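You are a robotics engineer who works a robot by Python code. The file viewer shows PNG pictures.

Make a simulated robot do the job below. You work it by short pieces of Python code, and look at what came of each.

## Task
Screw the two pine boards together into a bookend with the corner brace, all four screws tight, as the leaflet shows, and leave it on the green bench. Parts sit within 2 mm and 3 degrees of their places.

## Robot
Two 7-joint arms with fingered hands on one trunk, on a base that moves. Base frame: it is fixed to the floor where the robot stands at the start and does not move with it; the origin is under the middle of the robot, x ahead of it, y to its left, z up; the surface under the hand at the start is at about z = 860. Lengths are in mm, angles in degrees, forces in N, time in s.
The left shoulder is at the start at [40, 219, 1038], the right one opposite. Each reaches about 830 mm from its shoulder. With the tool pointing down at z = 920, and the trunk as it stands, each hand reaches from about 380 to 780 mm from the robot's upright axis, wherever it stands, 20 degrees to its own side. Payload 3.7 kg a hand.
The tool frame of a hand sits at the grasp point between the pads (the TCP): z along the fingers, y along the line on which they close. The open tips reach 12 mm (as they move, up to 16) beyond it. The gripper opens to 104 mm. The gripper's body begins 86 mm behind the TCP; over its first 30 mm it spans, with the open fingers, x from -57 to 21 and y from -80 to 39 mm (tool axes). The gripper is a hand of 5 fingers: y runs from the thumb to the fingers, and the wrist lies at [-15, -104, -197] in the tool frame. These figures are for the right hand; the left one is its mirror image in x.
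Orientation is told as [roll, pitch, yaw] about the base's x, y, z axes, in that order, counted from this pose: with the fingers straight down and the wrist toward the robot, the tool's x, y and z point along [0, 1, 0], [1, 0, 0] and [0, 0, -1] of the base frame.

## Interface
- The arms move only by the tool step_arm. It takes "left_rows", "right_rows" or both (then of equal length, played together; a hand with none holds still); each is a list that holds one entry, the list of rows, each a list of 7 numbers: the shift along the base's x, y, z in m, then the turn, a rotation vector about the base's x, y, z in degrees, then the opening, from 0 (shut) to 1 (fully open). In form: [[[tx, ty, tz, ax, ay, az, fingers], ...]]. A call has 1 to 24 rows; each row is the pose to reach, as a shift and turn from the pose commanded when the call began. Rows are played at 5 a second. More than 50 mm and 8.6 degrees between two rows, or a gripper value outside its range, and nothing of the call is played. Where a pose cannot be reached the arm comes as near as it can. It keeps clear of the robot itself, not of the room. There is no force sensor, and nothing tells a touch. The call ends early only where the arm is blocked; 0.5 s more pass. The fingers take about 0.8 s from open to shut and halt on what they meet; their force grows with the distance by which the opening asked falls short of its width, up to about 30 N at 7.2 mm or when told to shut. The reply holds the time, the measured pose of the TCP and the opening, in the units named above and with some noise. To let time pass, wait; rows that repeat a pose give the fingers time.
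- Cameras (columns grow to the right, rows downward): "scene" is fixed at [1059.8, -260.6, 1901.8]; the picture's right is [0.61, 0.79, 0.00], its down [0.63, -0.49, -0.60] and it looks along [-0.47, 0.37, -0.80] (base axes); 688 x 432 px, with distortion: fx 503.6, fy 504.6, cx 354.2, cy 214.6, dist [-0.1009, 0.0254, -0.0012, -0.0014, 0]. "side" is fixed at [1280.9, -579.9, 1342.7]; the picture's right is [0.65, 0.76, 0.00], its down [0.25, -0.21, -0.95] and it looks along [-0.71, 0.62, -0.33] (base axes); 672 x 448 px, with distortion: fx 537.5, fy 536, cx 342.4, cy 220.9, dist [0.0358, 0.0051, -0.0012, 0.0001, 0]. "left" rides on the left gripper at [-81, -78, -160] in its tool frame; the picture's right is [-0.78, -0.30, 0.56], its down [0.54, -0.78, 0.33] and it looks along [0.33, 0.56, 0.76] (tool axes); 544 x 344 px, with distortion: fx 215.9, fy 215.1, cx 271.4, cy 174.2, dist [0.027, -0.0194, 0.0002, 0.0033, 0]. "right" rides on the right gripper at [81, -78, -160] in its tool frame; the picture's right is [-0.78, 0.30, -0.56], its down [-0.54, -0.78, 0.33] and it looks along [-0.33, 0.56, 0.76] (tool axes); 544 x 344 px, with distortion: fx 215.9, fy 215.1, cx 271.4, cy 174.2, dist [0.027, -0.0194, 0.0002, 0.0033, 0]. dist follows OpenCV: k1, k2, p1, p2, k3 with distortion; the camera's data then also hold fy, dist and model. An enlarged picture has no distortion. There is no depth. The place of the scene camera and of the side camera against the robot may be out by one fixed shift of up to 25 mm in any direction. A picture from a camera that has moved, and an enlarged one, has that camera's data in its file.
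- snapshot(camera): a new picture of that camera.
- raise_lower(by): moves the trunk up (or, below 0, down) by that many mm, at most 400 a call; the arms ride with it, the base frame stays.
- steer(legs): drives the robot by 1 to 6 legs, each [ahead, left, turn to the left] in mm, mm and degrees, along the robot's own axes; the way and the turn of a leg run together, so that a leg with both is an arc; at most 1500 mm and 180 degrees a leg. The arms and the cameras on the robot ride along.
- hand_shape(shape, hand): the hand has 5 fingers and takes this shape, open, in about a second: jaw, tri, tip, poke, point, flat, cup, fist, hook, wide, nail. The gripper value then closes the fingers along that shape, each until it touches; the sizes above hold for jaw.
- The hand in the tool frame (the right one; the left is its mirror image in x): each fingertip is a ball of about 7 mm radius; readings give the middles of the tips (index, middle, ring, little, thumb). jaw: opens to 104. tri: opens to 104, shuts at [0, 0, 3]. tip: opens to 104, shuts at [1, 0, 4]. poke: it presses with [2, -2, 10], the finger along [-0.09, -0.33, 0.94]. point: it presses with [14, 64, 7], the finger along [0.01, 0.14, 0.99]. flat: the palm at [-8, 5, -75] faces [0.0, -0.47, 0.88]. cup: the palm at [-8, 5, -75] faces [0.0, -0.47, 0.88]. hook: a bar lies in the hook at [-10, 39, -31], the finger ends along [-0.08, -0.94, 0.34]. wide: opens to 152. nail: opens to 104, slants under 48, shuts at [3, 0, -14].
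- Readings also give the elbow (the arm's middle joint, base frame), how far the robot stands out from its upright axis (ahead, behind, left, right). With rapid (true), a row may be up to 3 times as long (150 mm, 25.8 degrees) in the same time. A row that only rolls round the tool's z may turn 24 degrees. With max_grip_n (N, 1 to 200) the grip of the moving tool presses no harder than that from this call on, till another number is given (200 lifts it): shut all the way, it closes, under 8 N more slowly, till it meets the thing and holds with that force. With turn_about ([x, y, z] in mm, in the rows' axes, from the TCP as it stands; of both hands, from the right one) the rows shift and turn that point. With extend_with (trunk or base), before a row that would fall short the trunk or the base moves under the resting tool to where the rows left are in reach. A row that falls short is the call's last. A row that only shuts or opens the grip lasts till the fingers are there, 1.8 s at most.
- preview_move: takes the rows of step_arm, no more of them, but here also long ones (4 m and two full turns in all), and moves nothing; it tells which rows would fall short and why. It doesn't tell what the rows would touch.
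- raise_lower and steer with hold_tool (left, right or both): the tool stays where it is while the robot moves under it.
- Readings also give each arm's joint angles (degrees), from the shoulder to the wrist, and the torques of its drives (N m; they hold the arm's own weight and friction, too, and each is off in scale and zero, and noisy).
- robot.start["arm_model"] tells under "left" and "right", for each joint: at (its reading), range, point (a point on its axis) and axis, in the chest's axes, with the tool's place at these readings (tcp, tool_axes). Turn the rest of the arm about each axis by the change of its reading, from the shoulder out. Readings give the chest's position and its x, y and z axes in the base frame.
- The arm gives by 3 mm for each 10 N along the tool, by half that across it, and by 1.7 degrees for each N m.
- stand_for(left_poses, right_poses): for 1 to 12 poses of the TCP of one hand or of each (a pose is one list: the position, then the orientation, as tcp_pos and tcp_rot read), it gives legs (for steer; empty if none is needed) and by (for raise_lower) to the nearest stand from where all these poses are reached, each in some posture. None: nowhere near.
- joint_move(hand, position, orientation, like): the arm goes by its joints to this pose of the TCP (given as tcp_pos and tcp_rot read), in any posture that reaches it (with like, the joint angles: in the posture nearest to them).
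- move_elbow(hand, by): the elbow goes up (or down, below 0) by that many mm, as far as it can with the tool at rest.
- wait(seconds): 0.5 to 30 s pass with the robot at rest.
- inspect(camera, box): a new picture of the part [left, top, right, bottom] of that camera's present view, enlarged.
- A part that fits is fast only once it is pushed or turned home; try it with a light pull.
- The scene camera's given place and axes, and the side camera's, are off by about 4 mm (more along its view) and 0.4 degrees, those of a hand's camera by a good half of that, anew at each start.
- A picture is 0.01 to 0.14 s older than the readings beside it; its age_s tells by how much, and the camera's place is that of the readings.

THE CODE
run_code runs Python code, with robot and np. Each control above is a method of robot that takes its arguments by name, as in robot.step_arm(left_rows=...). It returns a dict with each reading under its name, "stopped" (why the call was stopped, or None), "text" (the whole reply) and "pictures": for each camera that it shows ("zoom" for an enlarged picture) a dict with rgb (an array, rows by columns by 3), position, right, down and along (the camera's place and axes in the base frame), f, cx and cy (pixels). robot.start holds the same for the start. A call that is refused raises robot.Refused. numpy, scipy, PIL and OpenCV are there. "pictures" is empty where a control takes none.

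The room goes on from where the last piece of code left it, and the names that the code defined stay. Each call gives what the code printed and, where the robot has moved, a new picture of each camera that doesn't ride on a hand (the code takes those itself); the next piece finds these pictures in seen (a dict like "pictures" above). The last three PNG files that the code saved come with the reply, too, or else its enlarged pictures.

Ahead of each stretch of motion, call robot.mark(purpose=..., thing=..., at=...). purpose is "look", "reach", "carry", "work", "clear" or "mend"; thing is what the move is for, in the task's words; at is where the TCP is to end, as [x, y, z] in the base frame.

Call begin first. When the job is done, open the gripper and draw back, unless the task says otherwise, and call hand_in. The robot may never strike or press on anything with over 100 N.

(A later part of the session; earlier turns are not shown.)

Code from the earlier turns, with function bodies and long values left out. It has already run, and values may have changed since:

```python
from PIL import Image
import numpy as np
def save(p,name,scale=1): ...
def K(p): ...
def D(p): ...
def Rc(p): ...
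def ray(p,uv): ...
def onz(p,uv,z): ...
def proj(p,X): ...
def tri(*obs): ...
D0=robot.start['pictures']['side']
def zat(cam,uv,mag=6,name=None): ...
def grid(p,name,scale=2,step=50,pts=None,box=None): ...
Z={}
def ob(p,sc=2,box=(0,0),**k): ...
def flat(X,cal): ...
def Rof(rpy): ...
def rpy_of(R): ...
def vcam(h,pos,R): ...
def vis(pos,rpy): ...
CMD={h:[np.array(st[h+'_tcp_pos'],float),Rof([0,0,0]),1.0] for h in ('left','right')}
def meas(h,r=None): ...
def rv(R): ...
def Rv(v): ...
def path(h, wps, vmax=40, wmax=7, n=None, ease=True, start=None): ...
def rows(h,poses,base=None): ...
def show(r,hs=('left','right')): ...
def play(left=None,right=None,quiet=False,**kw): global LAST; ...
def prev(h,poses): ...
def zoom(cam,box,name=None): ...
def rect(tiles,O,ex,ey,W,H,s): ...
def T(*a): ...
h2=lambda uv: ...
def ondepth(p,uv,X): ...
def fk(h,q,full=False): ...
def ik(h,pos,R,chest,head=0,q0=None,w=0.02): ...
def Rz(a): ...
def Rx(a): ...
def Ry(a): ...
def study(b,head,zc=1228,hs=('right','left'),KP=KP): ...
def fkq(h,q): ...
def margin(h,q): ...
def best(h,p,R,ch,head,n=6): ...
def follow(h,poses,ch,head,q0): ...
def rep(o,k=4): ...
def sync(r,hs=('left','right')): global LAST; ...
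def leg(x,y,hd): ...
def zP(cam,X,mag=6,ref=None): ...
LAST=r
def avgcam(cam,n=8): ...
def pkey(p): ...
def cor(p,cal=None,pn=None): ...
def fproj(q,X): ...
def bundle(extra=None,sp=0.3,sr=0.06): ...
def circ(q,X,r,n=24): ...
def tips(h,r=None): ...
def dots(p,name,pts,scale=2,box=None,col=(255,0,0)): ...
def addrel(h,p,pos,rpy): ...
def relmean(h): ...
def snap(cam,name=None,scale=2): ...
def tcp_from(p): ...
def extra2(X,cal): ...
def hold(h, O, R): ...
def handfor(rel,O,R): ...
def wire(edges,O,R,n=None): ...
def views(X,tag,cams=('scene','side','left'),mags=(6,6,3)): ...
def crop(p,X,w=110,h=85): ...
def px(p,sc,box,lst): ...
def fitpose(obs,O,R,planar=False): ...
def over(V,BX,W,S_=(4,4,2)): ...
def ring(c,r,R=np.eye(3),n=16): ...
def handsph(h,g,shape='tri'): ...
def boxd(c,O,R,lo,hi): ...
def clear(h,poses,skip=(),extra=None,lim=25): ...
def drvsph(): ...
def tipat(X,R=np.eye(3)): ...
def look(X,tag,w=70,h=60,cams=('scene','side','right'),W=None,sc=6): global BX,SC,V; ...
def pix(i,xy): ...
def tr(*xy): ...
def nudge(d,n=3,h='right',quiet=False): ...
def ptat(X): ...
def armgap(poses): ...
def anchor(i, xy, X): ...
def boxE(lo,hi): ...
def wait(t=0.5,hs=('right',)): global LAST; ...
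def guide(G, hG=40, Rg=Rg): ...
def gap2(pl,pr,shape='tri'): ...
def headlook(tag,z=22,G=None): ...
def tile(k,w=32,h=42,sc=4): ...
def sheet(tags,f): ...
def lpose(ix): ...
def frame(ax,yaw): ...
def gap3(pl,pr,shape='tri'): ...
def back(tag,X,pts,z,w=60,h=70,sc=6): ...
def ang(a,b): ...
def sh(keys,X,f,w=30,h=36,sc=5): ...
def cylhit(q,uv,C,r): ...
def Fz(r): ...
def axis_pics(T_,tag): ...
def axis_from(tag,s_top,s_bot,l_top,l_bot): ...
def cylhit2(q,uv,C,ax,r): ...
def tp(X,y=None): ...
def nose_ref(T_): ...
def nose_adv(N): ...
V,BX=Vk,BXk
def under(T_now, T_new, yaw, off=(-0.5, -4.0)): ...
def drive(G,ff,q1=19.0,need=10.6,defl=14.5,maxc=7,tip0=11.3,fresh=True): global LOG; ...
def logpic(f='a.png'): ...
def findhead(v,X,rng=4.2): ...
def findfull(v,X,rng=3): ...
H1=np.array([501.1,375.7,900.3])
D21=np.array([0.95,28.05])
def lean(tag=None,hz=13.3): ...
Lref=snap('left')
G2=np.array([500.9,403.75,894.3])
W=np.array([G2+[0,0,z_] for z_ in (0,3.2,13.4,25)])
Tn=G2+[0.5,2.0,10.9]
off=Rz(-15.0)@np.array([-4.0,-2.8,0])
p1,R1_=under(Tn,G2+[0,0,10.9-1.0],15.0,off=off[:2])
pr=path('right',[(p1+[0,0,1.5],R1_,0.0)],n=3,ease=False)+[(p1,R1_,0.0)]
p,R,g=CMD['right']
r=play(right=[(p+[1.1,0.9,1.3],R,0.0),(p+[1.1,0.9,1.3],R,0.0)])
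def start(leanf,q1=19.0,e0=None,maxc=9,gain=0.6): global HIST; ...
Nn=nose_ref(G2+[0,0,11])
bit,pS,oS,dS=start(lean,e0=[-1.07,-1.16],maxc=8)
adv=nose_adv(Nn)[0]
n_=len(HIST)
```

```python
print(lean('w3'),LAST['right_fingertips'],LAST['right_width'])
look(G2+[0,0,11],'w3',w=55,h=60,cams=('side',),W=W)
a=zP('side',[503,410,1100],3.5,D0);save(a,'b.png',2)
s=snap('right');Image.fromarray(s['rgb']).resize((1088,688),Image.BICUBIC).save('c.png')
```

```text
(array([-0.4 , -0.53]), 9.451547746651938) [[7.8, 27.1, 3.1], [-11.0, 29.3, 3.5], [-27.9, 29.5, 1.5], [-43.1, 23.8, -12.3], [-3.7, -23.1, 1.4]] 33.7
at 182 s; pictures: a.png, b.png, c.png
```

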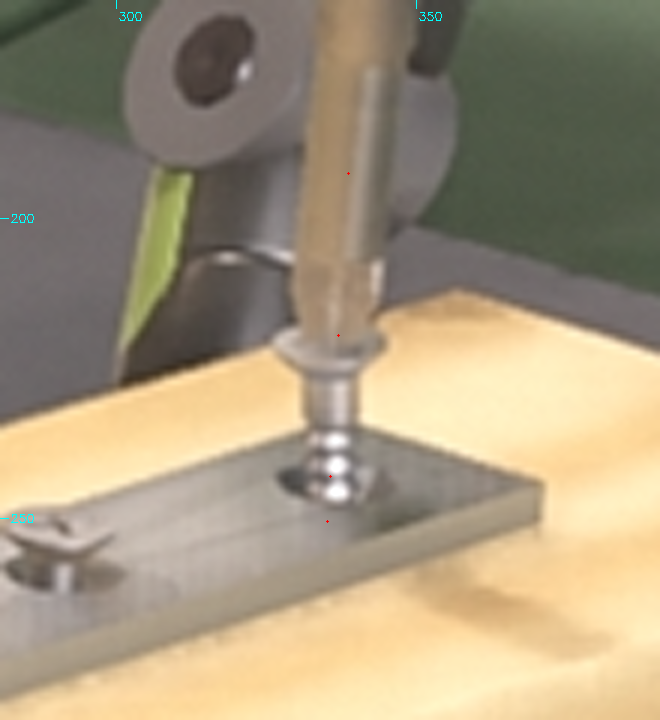

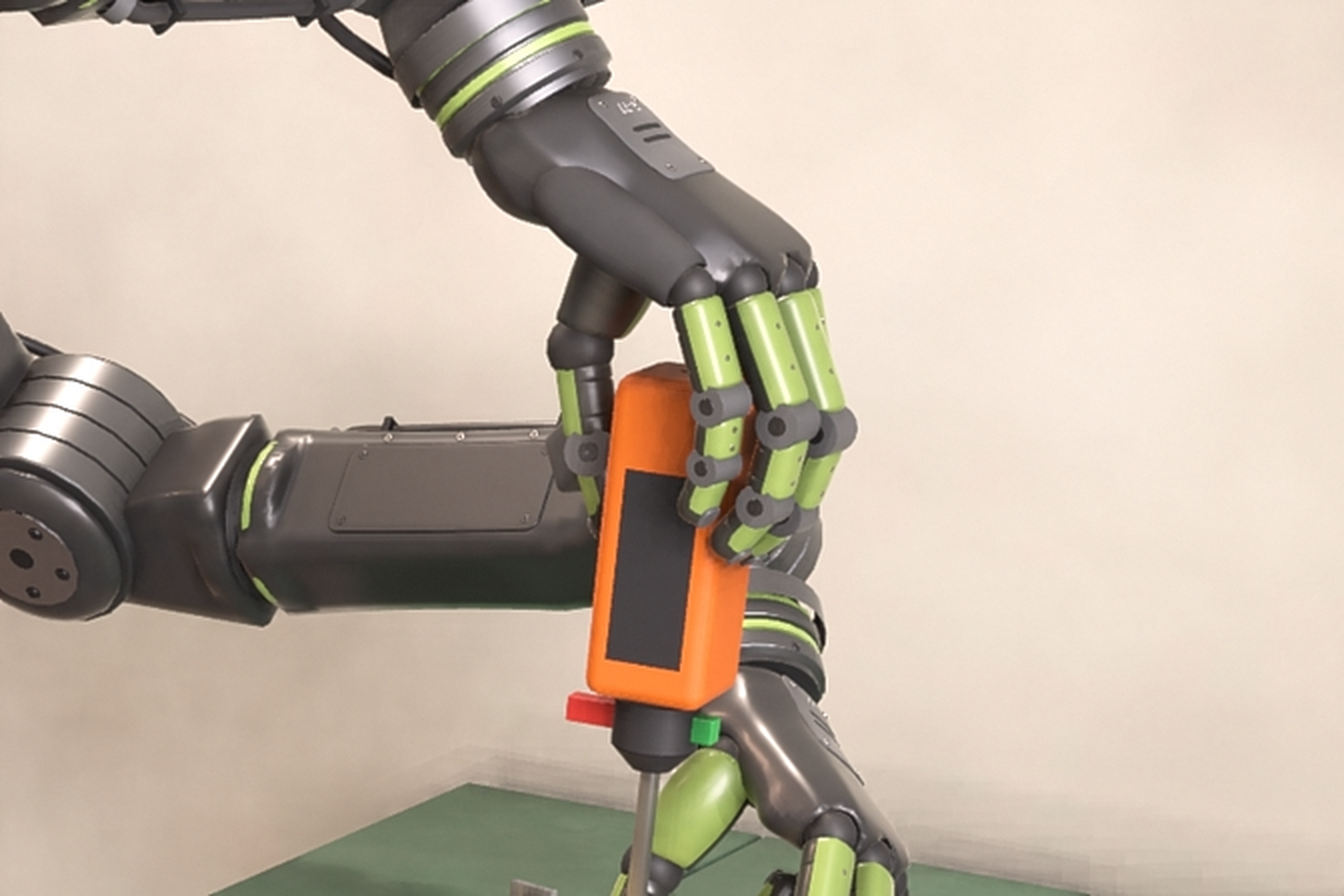

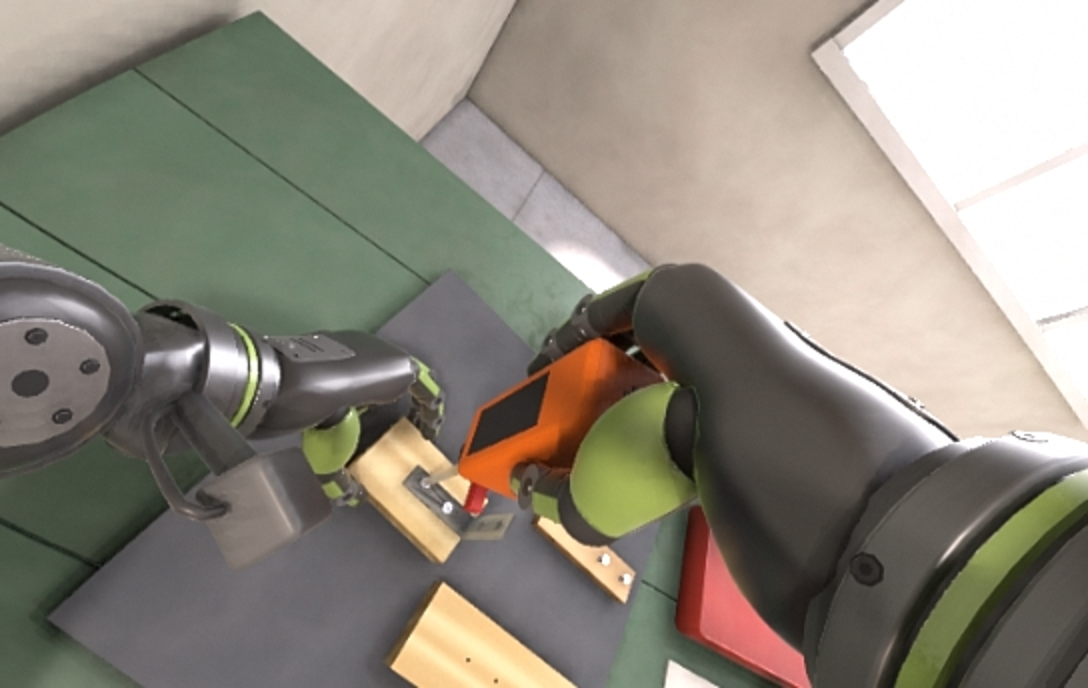

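```python
Rn=Rof([-42,0,0])
def notch(G,R=Rn,hG=40,yawl=0): return G+Rz(yawl)@np.array([-16.1-1.0,2.7+0.9,0])+[2.5,0.3,hG]
Np=notch(G2)
pl,Rl,gl=CMD['left']
pL=[(pl,Rl,0.56),(pl,Rl,0.68)]+path('left',[(pl+[0,-1,26],Rl,0.66),(Np+[9,8,0],Rof([-41,0,0]),0.36),(Np+[4,0,0],Rn,0.3)],vmax=22,wmax=5,start=(pl,Rl,0.68))+[(Np+[1.5,0,0],Rn,0.3),(Np,Rn,0.3)]
pr,Rr,_=CMD['right']
pR=[(pr,Rr,0.0)]*(len(pL)-2)+[(pr+[0.8,-0.8,0],Rr,0.0),(pr+[2,-2,0],Rr,0.0)]
relD=hold('right',G2+[-0.4,-0.5,10.6],Rz(15))
print([gap3(x,(pr+[0,0,-10],Rr,0))[0] for x in pL]);clear('left',pL[3:]);prev('left',pL)
robot.mark(purpose='reach',thing='steady the driver shaft over the second screw',at=[float(x) for x in Np])
r=play(left=pL,right=pR);print(Fz(r),r['left_fingertips'])
look(G2+[0,0,20],'x1',w=55,h=65,cams=('scene','side','left'),W=W)
```

```text
[(42.3, 7, 1), (42.3, 7, 1), (40.6, 7, 1), (39.3, 7, 1), (33.4, 7, 3), (23.2, 11, 25), (16.3, 11, 25), (15.0, 11, 25), (14.3, 11, 25)]
clearance left {'mat': (22.4, 0, [9.0, 41.46825316114393, 4.0]), 'short': (8.4, 0, [9.0, 41.46825316114393, 4.0])}
every row is in reach
left fingertips at the last pose, as now bent (base frame): [[520.0, 399.0, 938.0], [520.0, 411.0, 926.0], [480.0, 470.0, 966.0], [480.0, 482.0, 962.0], [452.0, 406.0, 932.0]]
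t 185.1 stopped None
left [485.  408.1 934.4] [-42.2, 0.0, 0.0] w 30.2 err [-1.3   0.45  0.1 ] [-0.2  0.   0. ] 
   q [40.9, 19.3, -26.8, 74.8, 74.0, -70.5, 4.0] tq [10.08, 1.55, 3.86, 4.01, 0.44, 0.47, -0.19] elb [95.1, 497.4, 1012.7]
right [ 505.5  413.2 1078. ] [0.2, -0.1, 14.9] w 33.7 err [-2.   -0.58  4.43] [ 0.22  0.12 -0.08] 
   q [100.1, 2.9, -95.0, 75.5, -116.3, 85.9, -92.2] tq [16.01, 0.39, 4.73, -0.94, -0.64, 0.07, -0.1] elb [438.7, 75.7, 1283.3]
6.4 [[-8.9, 23.7, 4.1], [8.1, 23.5, 3.4], [24.7, -7.5, -54.7], [36.2, -8.0, -61.0], [0.0, -23.4, 2.9]]
at 185 s; pictures: scene, side, a.png, b.png, c.png
```

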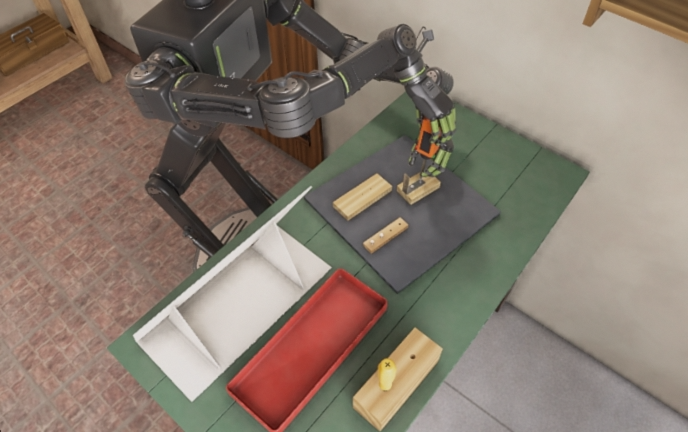

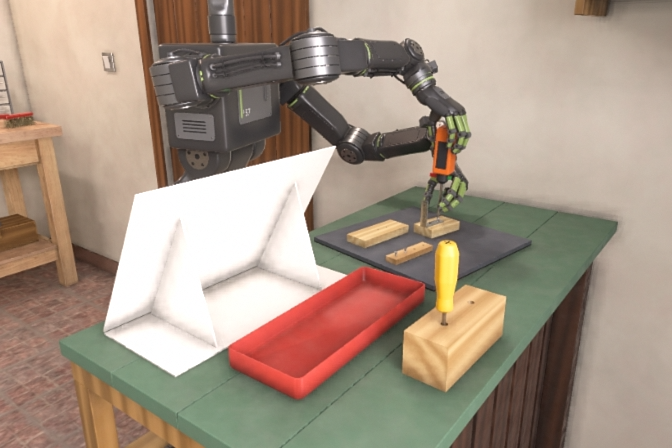

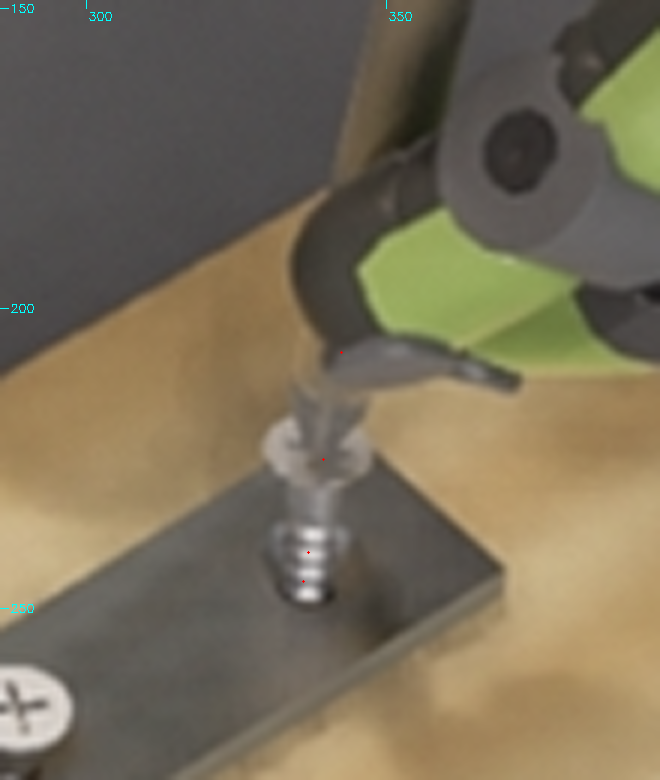

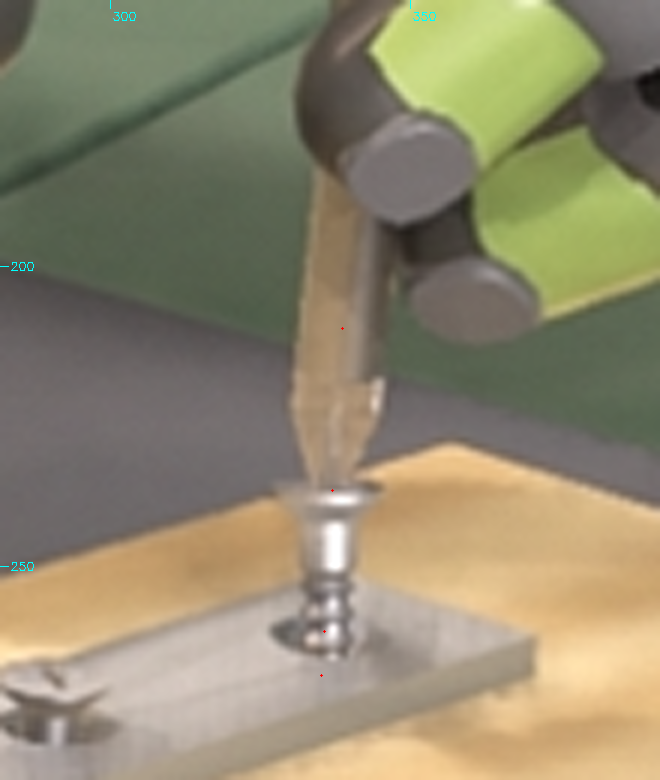

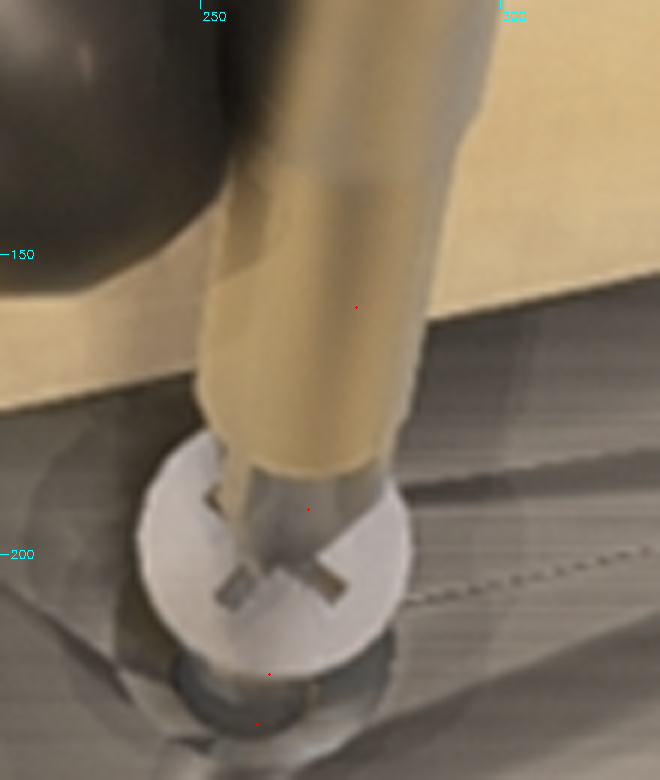

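```python
hd=tr((317,451),(329,491),(275,548));ck=tr((305,548),(325,636));print(hd,tr((317,451),(329,491)),ck)
print('pilot',onz(cor(V[0]),pix(0,(306,588)),894.3))
v=V[2];e1,s1=findfull(v,H1);e,s2,_,_=findhead(v,G2+[0,0,12.7]);print(e1,s1,e,s2,G2[:2]+e-(H1[:2]+e1+D21))
save(v,'a.png',2)
```

```text
(array([499.94, 404.62, 907.17]), [0.4, 0.0, 0.4]) (array([499.93, 404.34, 907.26]), [0.2, 0.2]) (array([500.25, 404.4 , 896.86]), [0.2, 0.2])
pilot [501.5  403.47 894.3 ]
[0.04 0.19] 10.967615184868755 [-0.71  1.2 ] 9.096406623160897 [-1.9   1.01]
at 185 s; pictures: a.png
```

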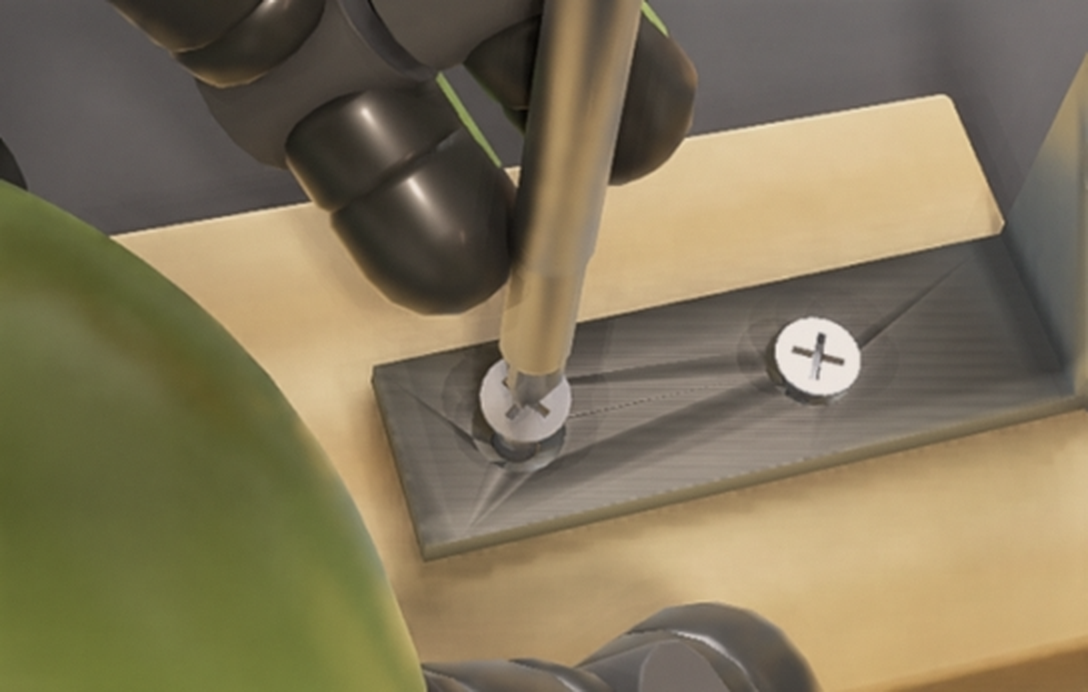

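```python
Lref=snap('left')
pl,Rl,gl=CMD['left'];pr,Rr,_=CMD['right']
d=np.array([1.9,-1.1,0])
r=play(left=[(pl+d*k,Rl,gl) for k in (0.6,1,1)],right=[(pr+np.array([0.5,-1,0.5])*k,Rr,0.0) for k in (0.6,1,1)]);print(Fz(r),lean('x2',12.9))
look(G2+[0,0,20],'x2',w=55,h=65,cams=('side','left'),W=W)
```

```text
t 185.9 stopped None
left [485.5 406.5 935. ] [-42.2, 0.0, 0.0] w 30.4 err [-2.7  -0.05  0.7 ] [-0.2  0.   0. ] 
   q [41.0, 19.1, -26.9, 74.6, 73.8, -70.4, 4.0] tq [9.91, 2.02, 3.68, 4.63, 0.27, 0.59, -0.1] elb [94.2, 493.9, 1012.6]
right [ 506.6  412.9 1077.9] [0.2, -0.1, 14.9] w 33.6 err [-1.4   0.12  3.83] [ 0.22  0.12 -0.08] 
   q [100.1, 3.0, -95.0, 75.7, -116.3, 85.9, -92.1] tq [16.2, 1.37, 4.38, -0.61, -0.63, 0.17, -0.06] elb [438.7, 75.7, 1283.3]
6.0 (array([-2.24,  0.94]), 9.327894976314582)
at 187 s; pictures: scene, side, a.png, b.png
```

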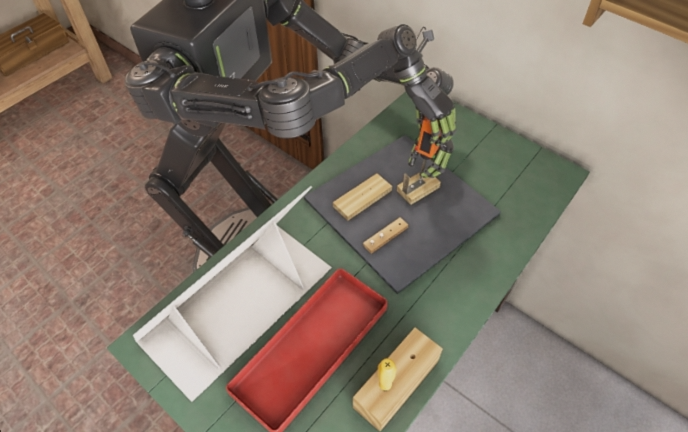

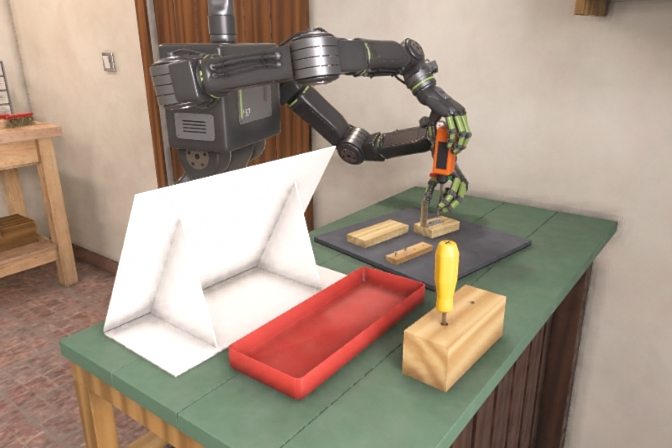

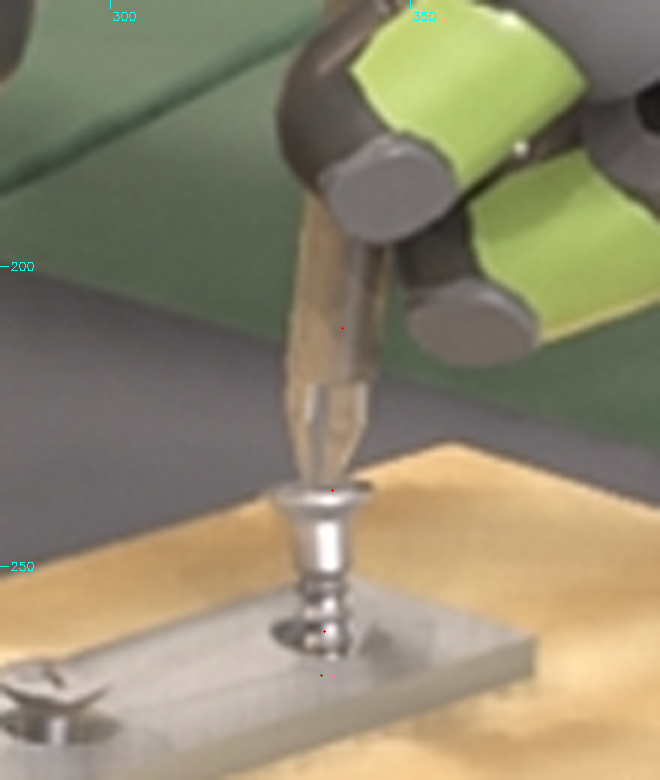

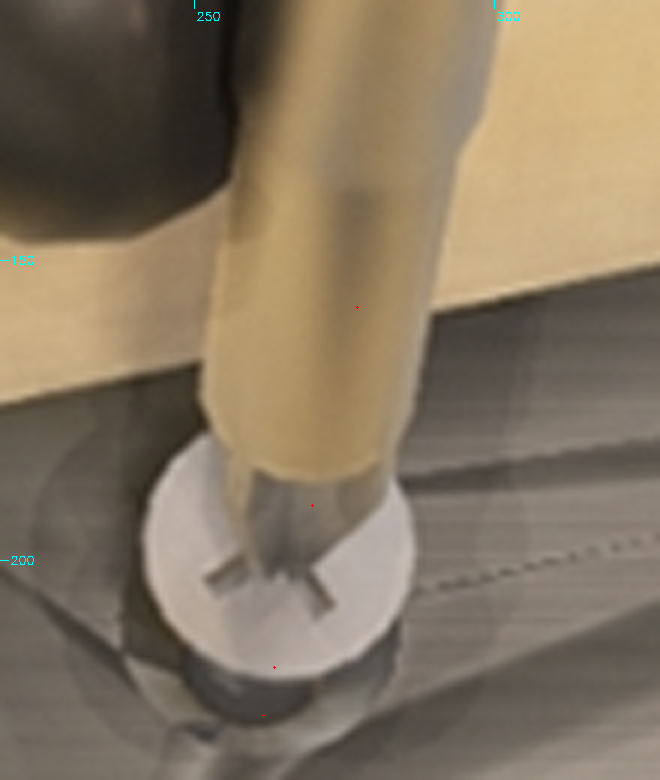

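```python
pr,Rr,_=CMD['right']
r=play(right=[(pr+[-0.3,-1.0,2.0],Rr,0.0),(pr+[-1.0,-2.5,2.0],Rr,0.0),(pr+[-1.0,-2.5,1.8],Rr,0.0)]);print(Fz(r),lean('x3',12.9),r['left_fingertips'])
look(G2+[0,0,20],'x3',w=55,h=65,cams=('side','left'),W=W);save(V[1],'c.png',2)
```

```text
t 190.1 stopped None
right [ 505.5  411.8 1077.7] [0.1, 0.0, 15.0] w 32.9 err [-1.5   1.52  1.83] [0.1  0.19 0.02] 
   q [100.3, 3.4, -94.9, 76.4, -116.2, 86.1, -91.9] tq [18.49, 1.06, 5.65, -0.66, -1.1, 0.07, 0.0] elb [440.3, 70.6, 1284.4]
1.1 (array([-2.2 ,  2.07]), 9.456762230925344) [[-9.4, 22.7, 3.8], [9.4, 22.3, 3.6], [25.1, -6.7, -56.0], [36.2, -8.0, -61.0], [0.0, -23.4, 2.9]]
at 190 s; pictures: scene, side, a.png, b.png, c.png
```

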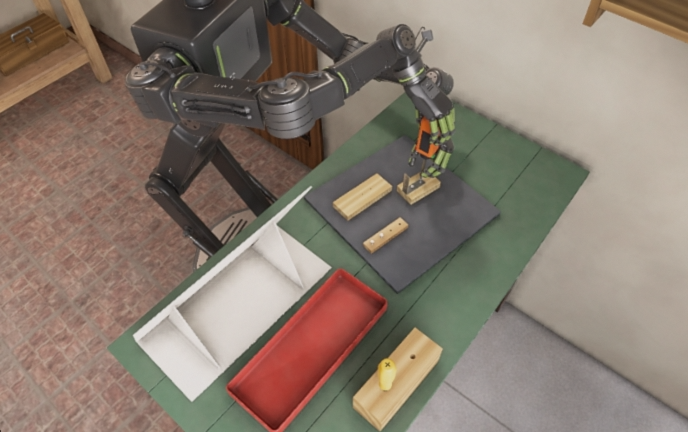

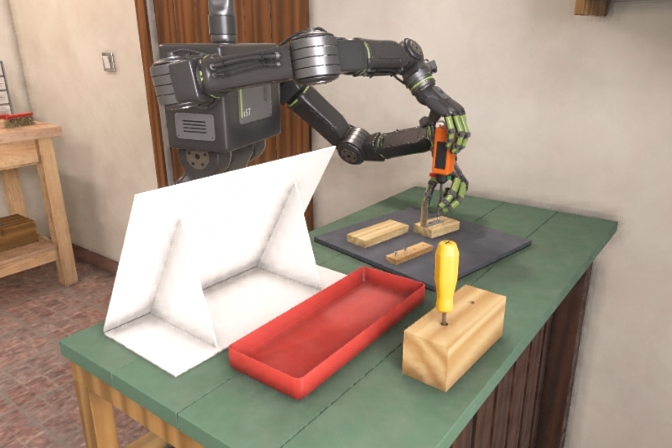

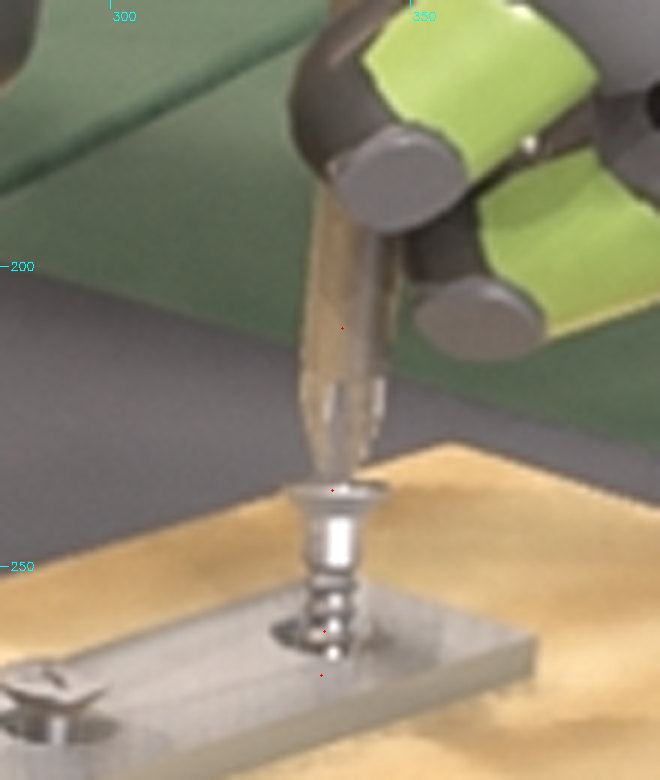

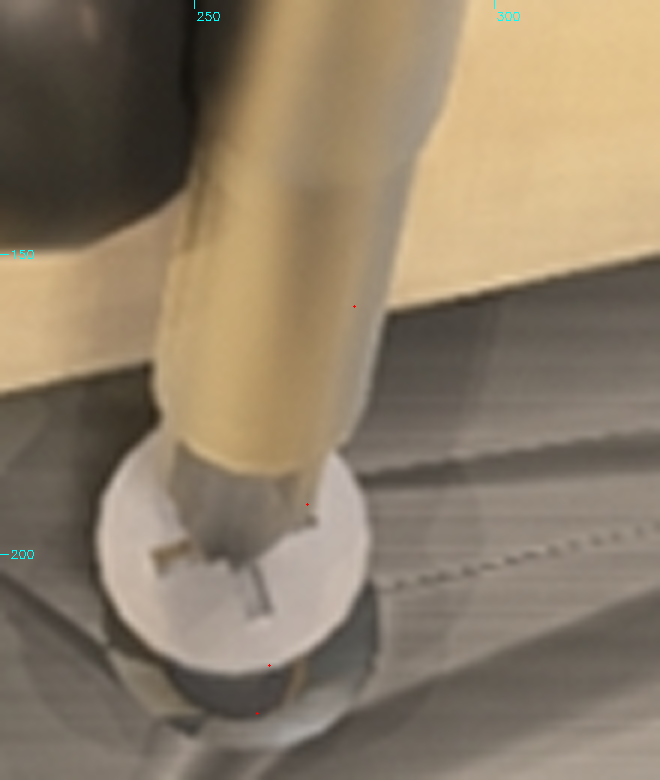

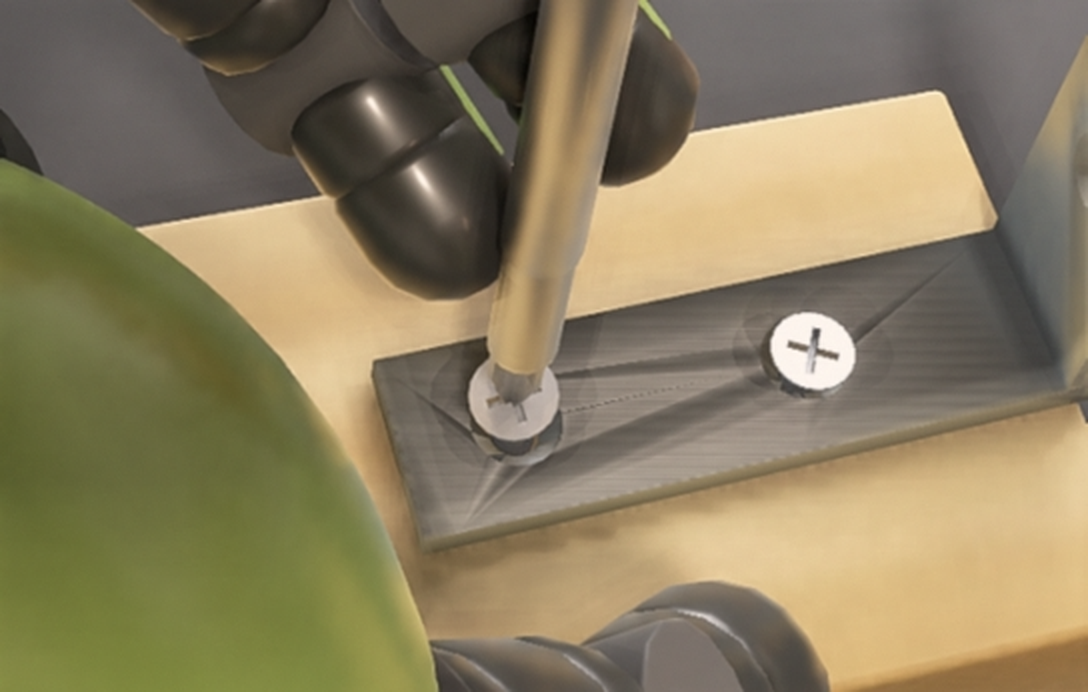

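```python
pl,Rl,gl=CMD['left'];pr,Rr,_=CMD['right']
dl=np.array([2.3,-0.7,0]);dr=np.array([3.2,-3.4,0])
r=play(left=[(pl+dl*k,Rl,gl) for k in (0.6,1,1)],right=[(pr+dr*k,Rr,0.0) for k in (0.5,1,1)]);print(Fz(r),lean('x4',13.0),r['left_fingertips'])
look(G2+[0,0,20],'x4',w=55,h=65,cams=('side','left'),W=W);save(V[1],'c.png',2)
```

```text
t 191.2 stopped None
left [489.5 406.8 934.1] [-42.2, 0.0, 0.0] w 30.9 err [-1.    0.95 -0.2 ] [-0.2  0.   0. ] 
   q [41.4, 18.7, -27.1, 74.1, 73.7, -70.3, 4.0] tq [10.3, 1.66, 3.49, 5.34, 0.53, 0.7, -0.06] elb [100.8, 494.9, 1010.1]
right [ 508.8  407.2 1078.4] [0.2, 0.0, 15.0] w 33.0 err [-1.4   0.32  2.53] [0.2  0.22 0.02] 
   q [100.3, 4.2, -95.0, 77.0, -116.3, 85.9, -92.0] tq [19.07, 1.51, 6.1, -0.69, -1.31, 0.14, -0.02] elb [442.6, 70.1, 1282.9]
-0.1 (array([1.22, 1.19]), 8.697109344336633) [[-9.4, 22.7, 3.8], [8.4, 23.2, 4.8], [25.1, -6.7, -56.0], [36.2, -8.0, -61.0], [0.0, -23.4, 2.9]]
at 191 s; pictures: scene, side, a.png, b.png, c.png
```

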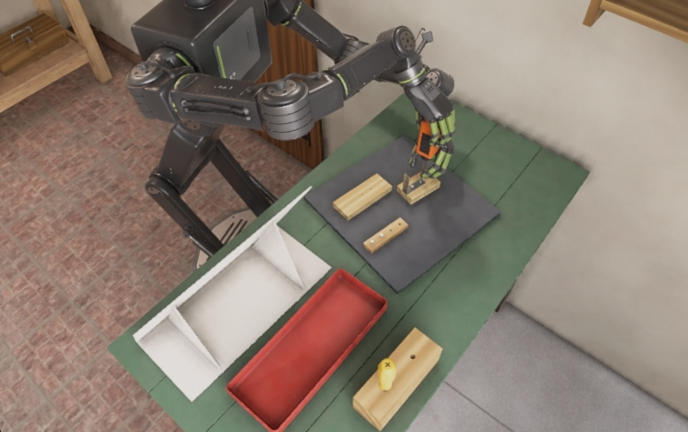

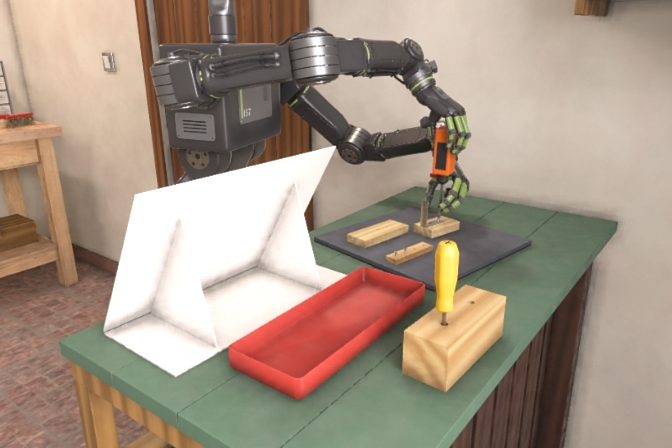

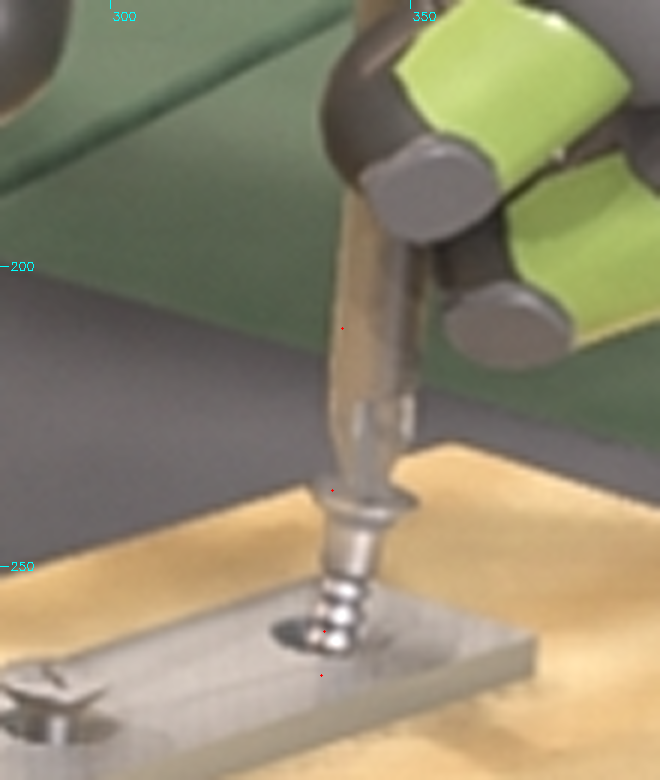

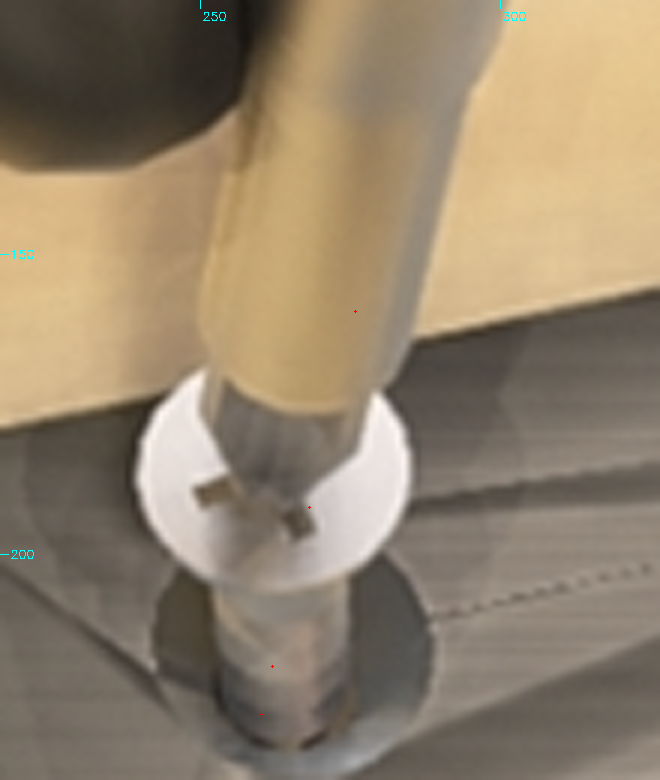

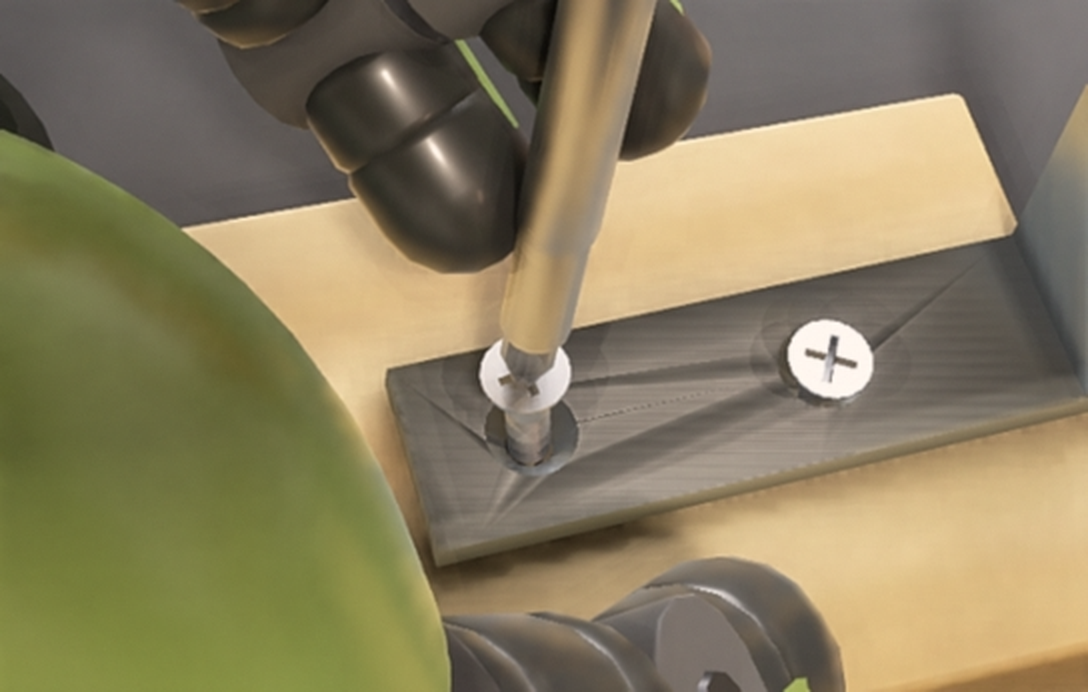

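```python
pl,Rl,gl=CMD['left'];pr,Rr,_=CMD['right']
dl=np.array([-1.7,-1.5,0]);dr=np.array([-0.3,-2.0,-1.0])
r=play(left=[(pl+dl*k,Rl,gl) for k in (0.7,1,1)],right=[(pr+dr*k,Rr,0.0) for k in (0.5,1,1)]);print(Fz(r),lean('x5',13.0),r['left_fingertips'])
look(G2+[0,0,20],'x5',w=55,h=65,cams=('side','left'),W=W);save(V[1],'c.png',2)
```

```text
t 192.3 stopped None
left [486.2 406.4 934. ] [-42.2, 0.0, 0.0] w 30.7 err [-2.6   2.05 -0.3 ] [-0.2  0.   0. ] 
   q [41.0, 19.0, -27.0, 74.9, 73.6, -70.3, 4.3] tq [9.78, 2.16, 3.16, 4.94, 0.49, 0.58, -0.08] elb [96.4, 492.0, 1011.1]
right [ 507.4  404.4 1077.9] [0.3, 0.0, 14.9] w 33.0 err [-2.5  -0.48  3.03] [ 0.29  0.24 -0.08] 
   q [100.3, 4.6, -95.0, 77.7, -116.3, 86.0, -91.7] tq [18.87, 1.19, 6.08, -1.13, -1.31, 0.17, -0.07] elb [446.7, 69.4, 1282.2]
0.3 (array([-0.44, -0.11]), 9.312221152871539) [[-9.4, 22.7, 3.8], [9.1, 23.7, 4.5], [25.1, -6.7, -56.0], [36.2, -8.0, -61.0], [0.0, -23.4, 2.9]]
at 192 s; pictures: scene, side, a.png, b.png, c.png
```

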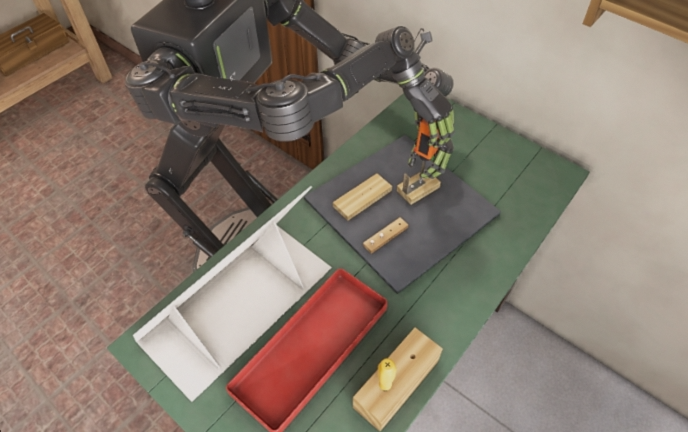

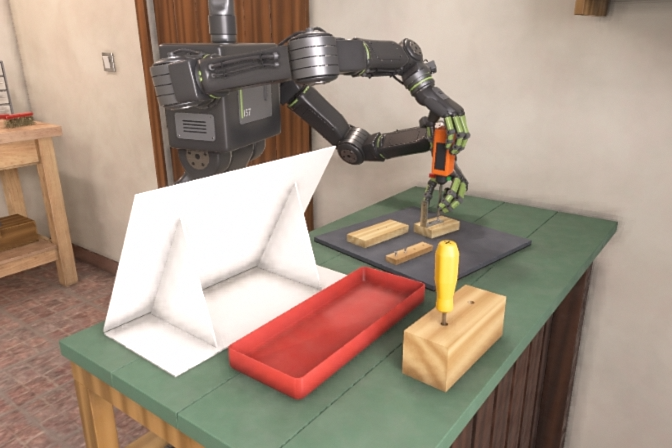

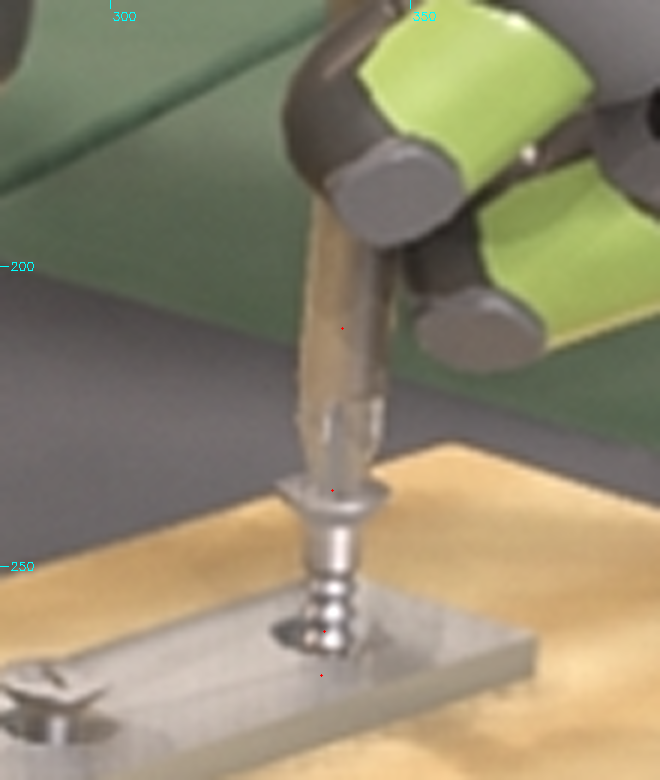

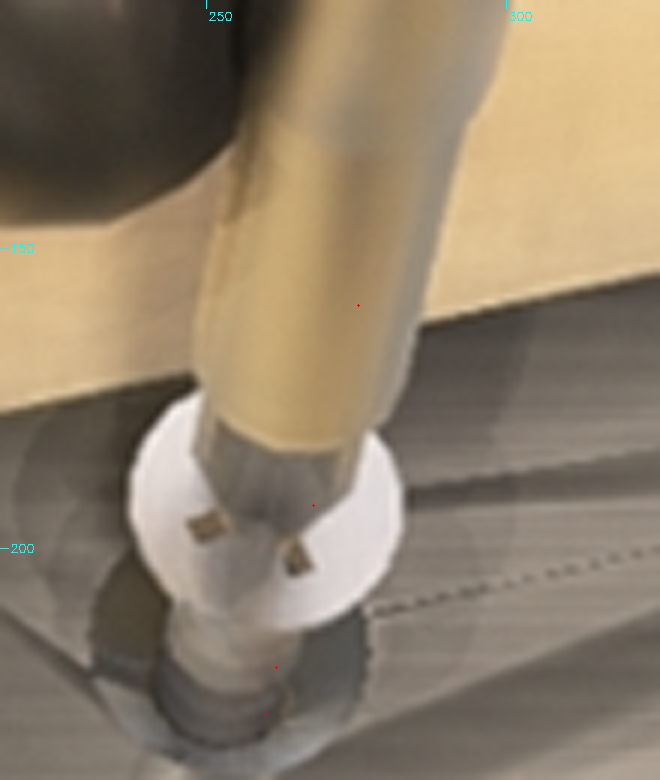

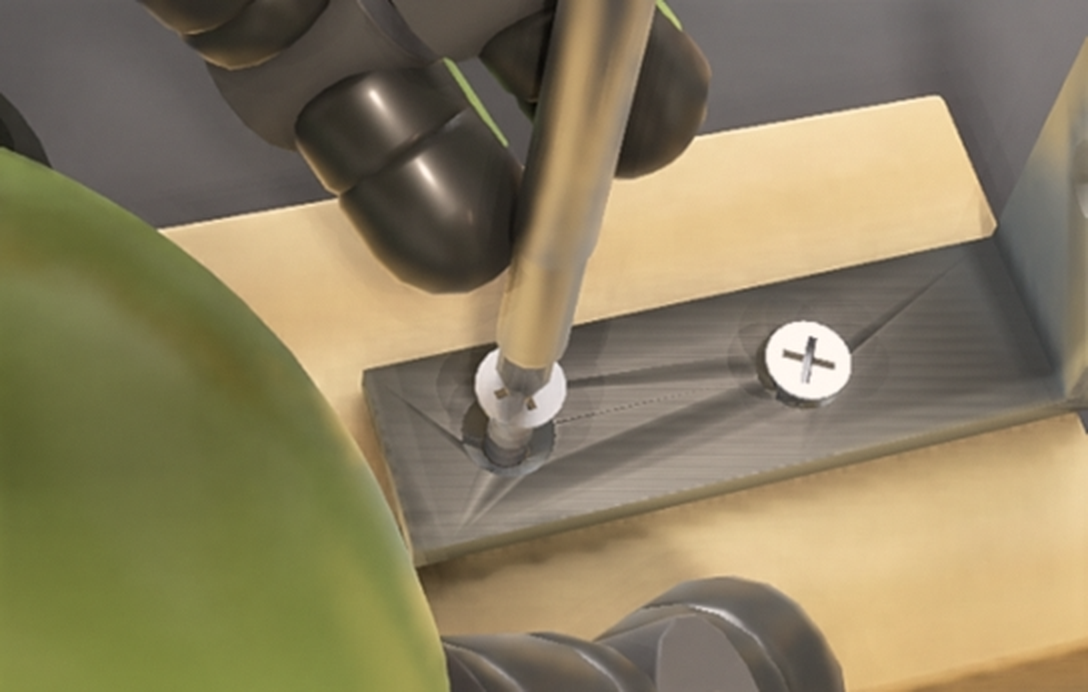

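```python
p,R,_=CMD['right'];p=p.copy();cC=p.copy()
Nn=nose_ref(G2+[0,0,11]);LOG=[]
robot.mark(purpose='work',thing='start the second screw',at=[float(x) for x in p+[1,-2.5,-13]])
r=play(right=[(p+[0.7,-1.2,-4],R,0.0),(p+[1.0,-2.2,-9.5],R,0.0),(p+[1.0,-2.8,-12.5],R,0.0)],quiet=True)
e=lean('x6',12.5);a1,_,im=nose_adv(Nn);LOG.append(im);print(r['time_s'],Fz(r),e,a1)
r=play(right=[(p+[1.0,-2.8,-13.5],R,0.0)],quiet=True)
a2,_,im=nose_adv(Nn);LOG.append(im);print(r['time_s'],Fz(r),a2)
r=play(right=[(p+[0.8,-2.4,-min(a2,6)-0.3],R,0.0)]);print(Fz(r))
look(G2+[0,0,16],'x7',w=55,h=65,cams=('side','left'),W=W);logpic('c.png')
```

```text
193.4 19.4 (array([-0.1,  0. ]), 8.945817974684523) 4.430721869232178
194.9 15.3 5.756439271817071
t 196.1 stopped None
right [ 509.7  402.5 1071.2] [0.1, 0.3, 15.3] w 33.7 err [-1.    0.02  2.39] [0.02 0.48 0.32] 
   q [99.8, 5.1, -95.3, 78.2, -116.5, 85.5, -91.7] tq [18.53, 1.96, 5.21, -1.07, -1.39, 0.31, 0.0] elb [443.0, 65.3, 1279.5]
1.0
at 196 s; pictures: scene, side, a.png, b.png, c.png
```

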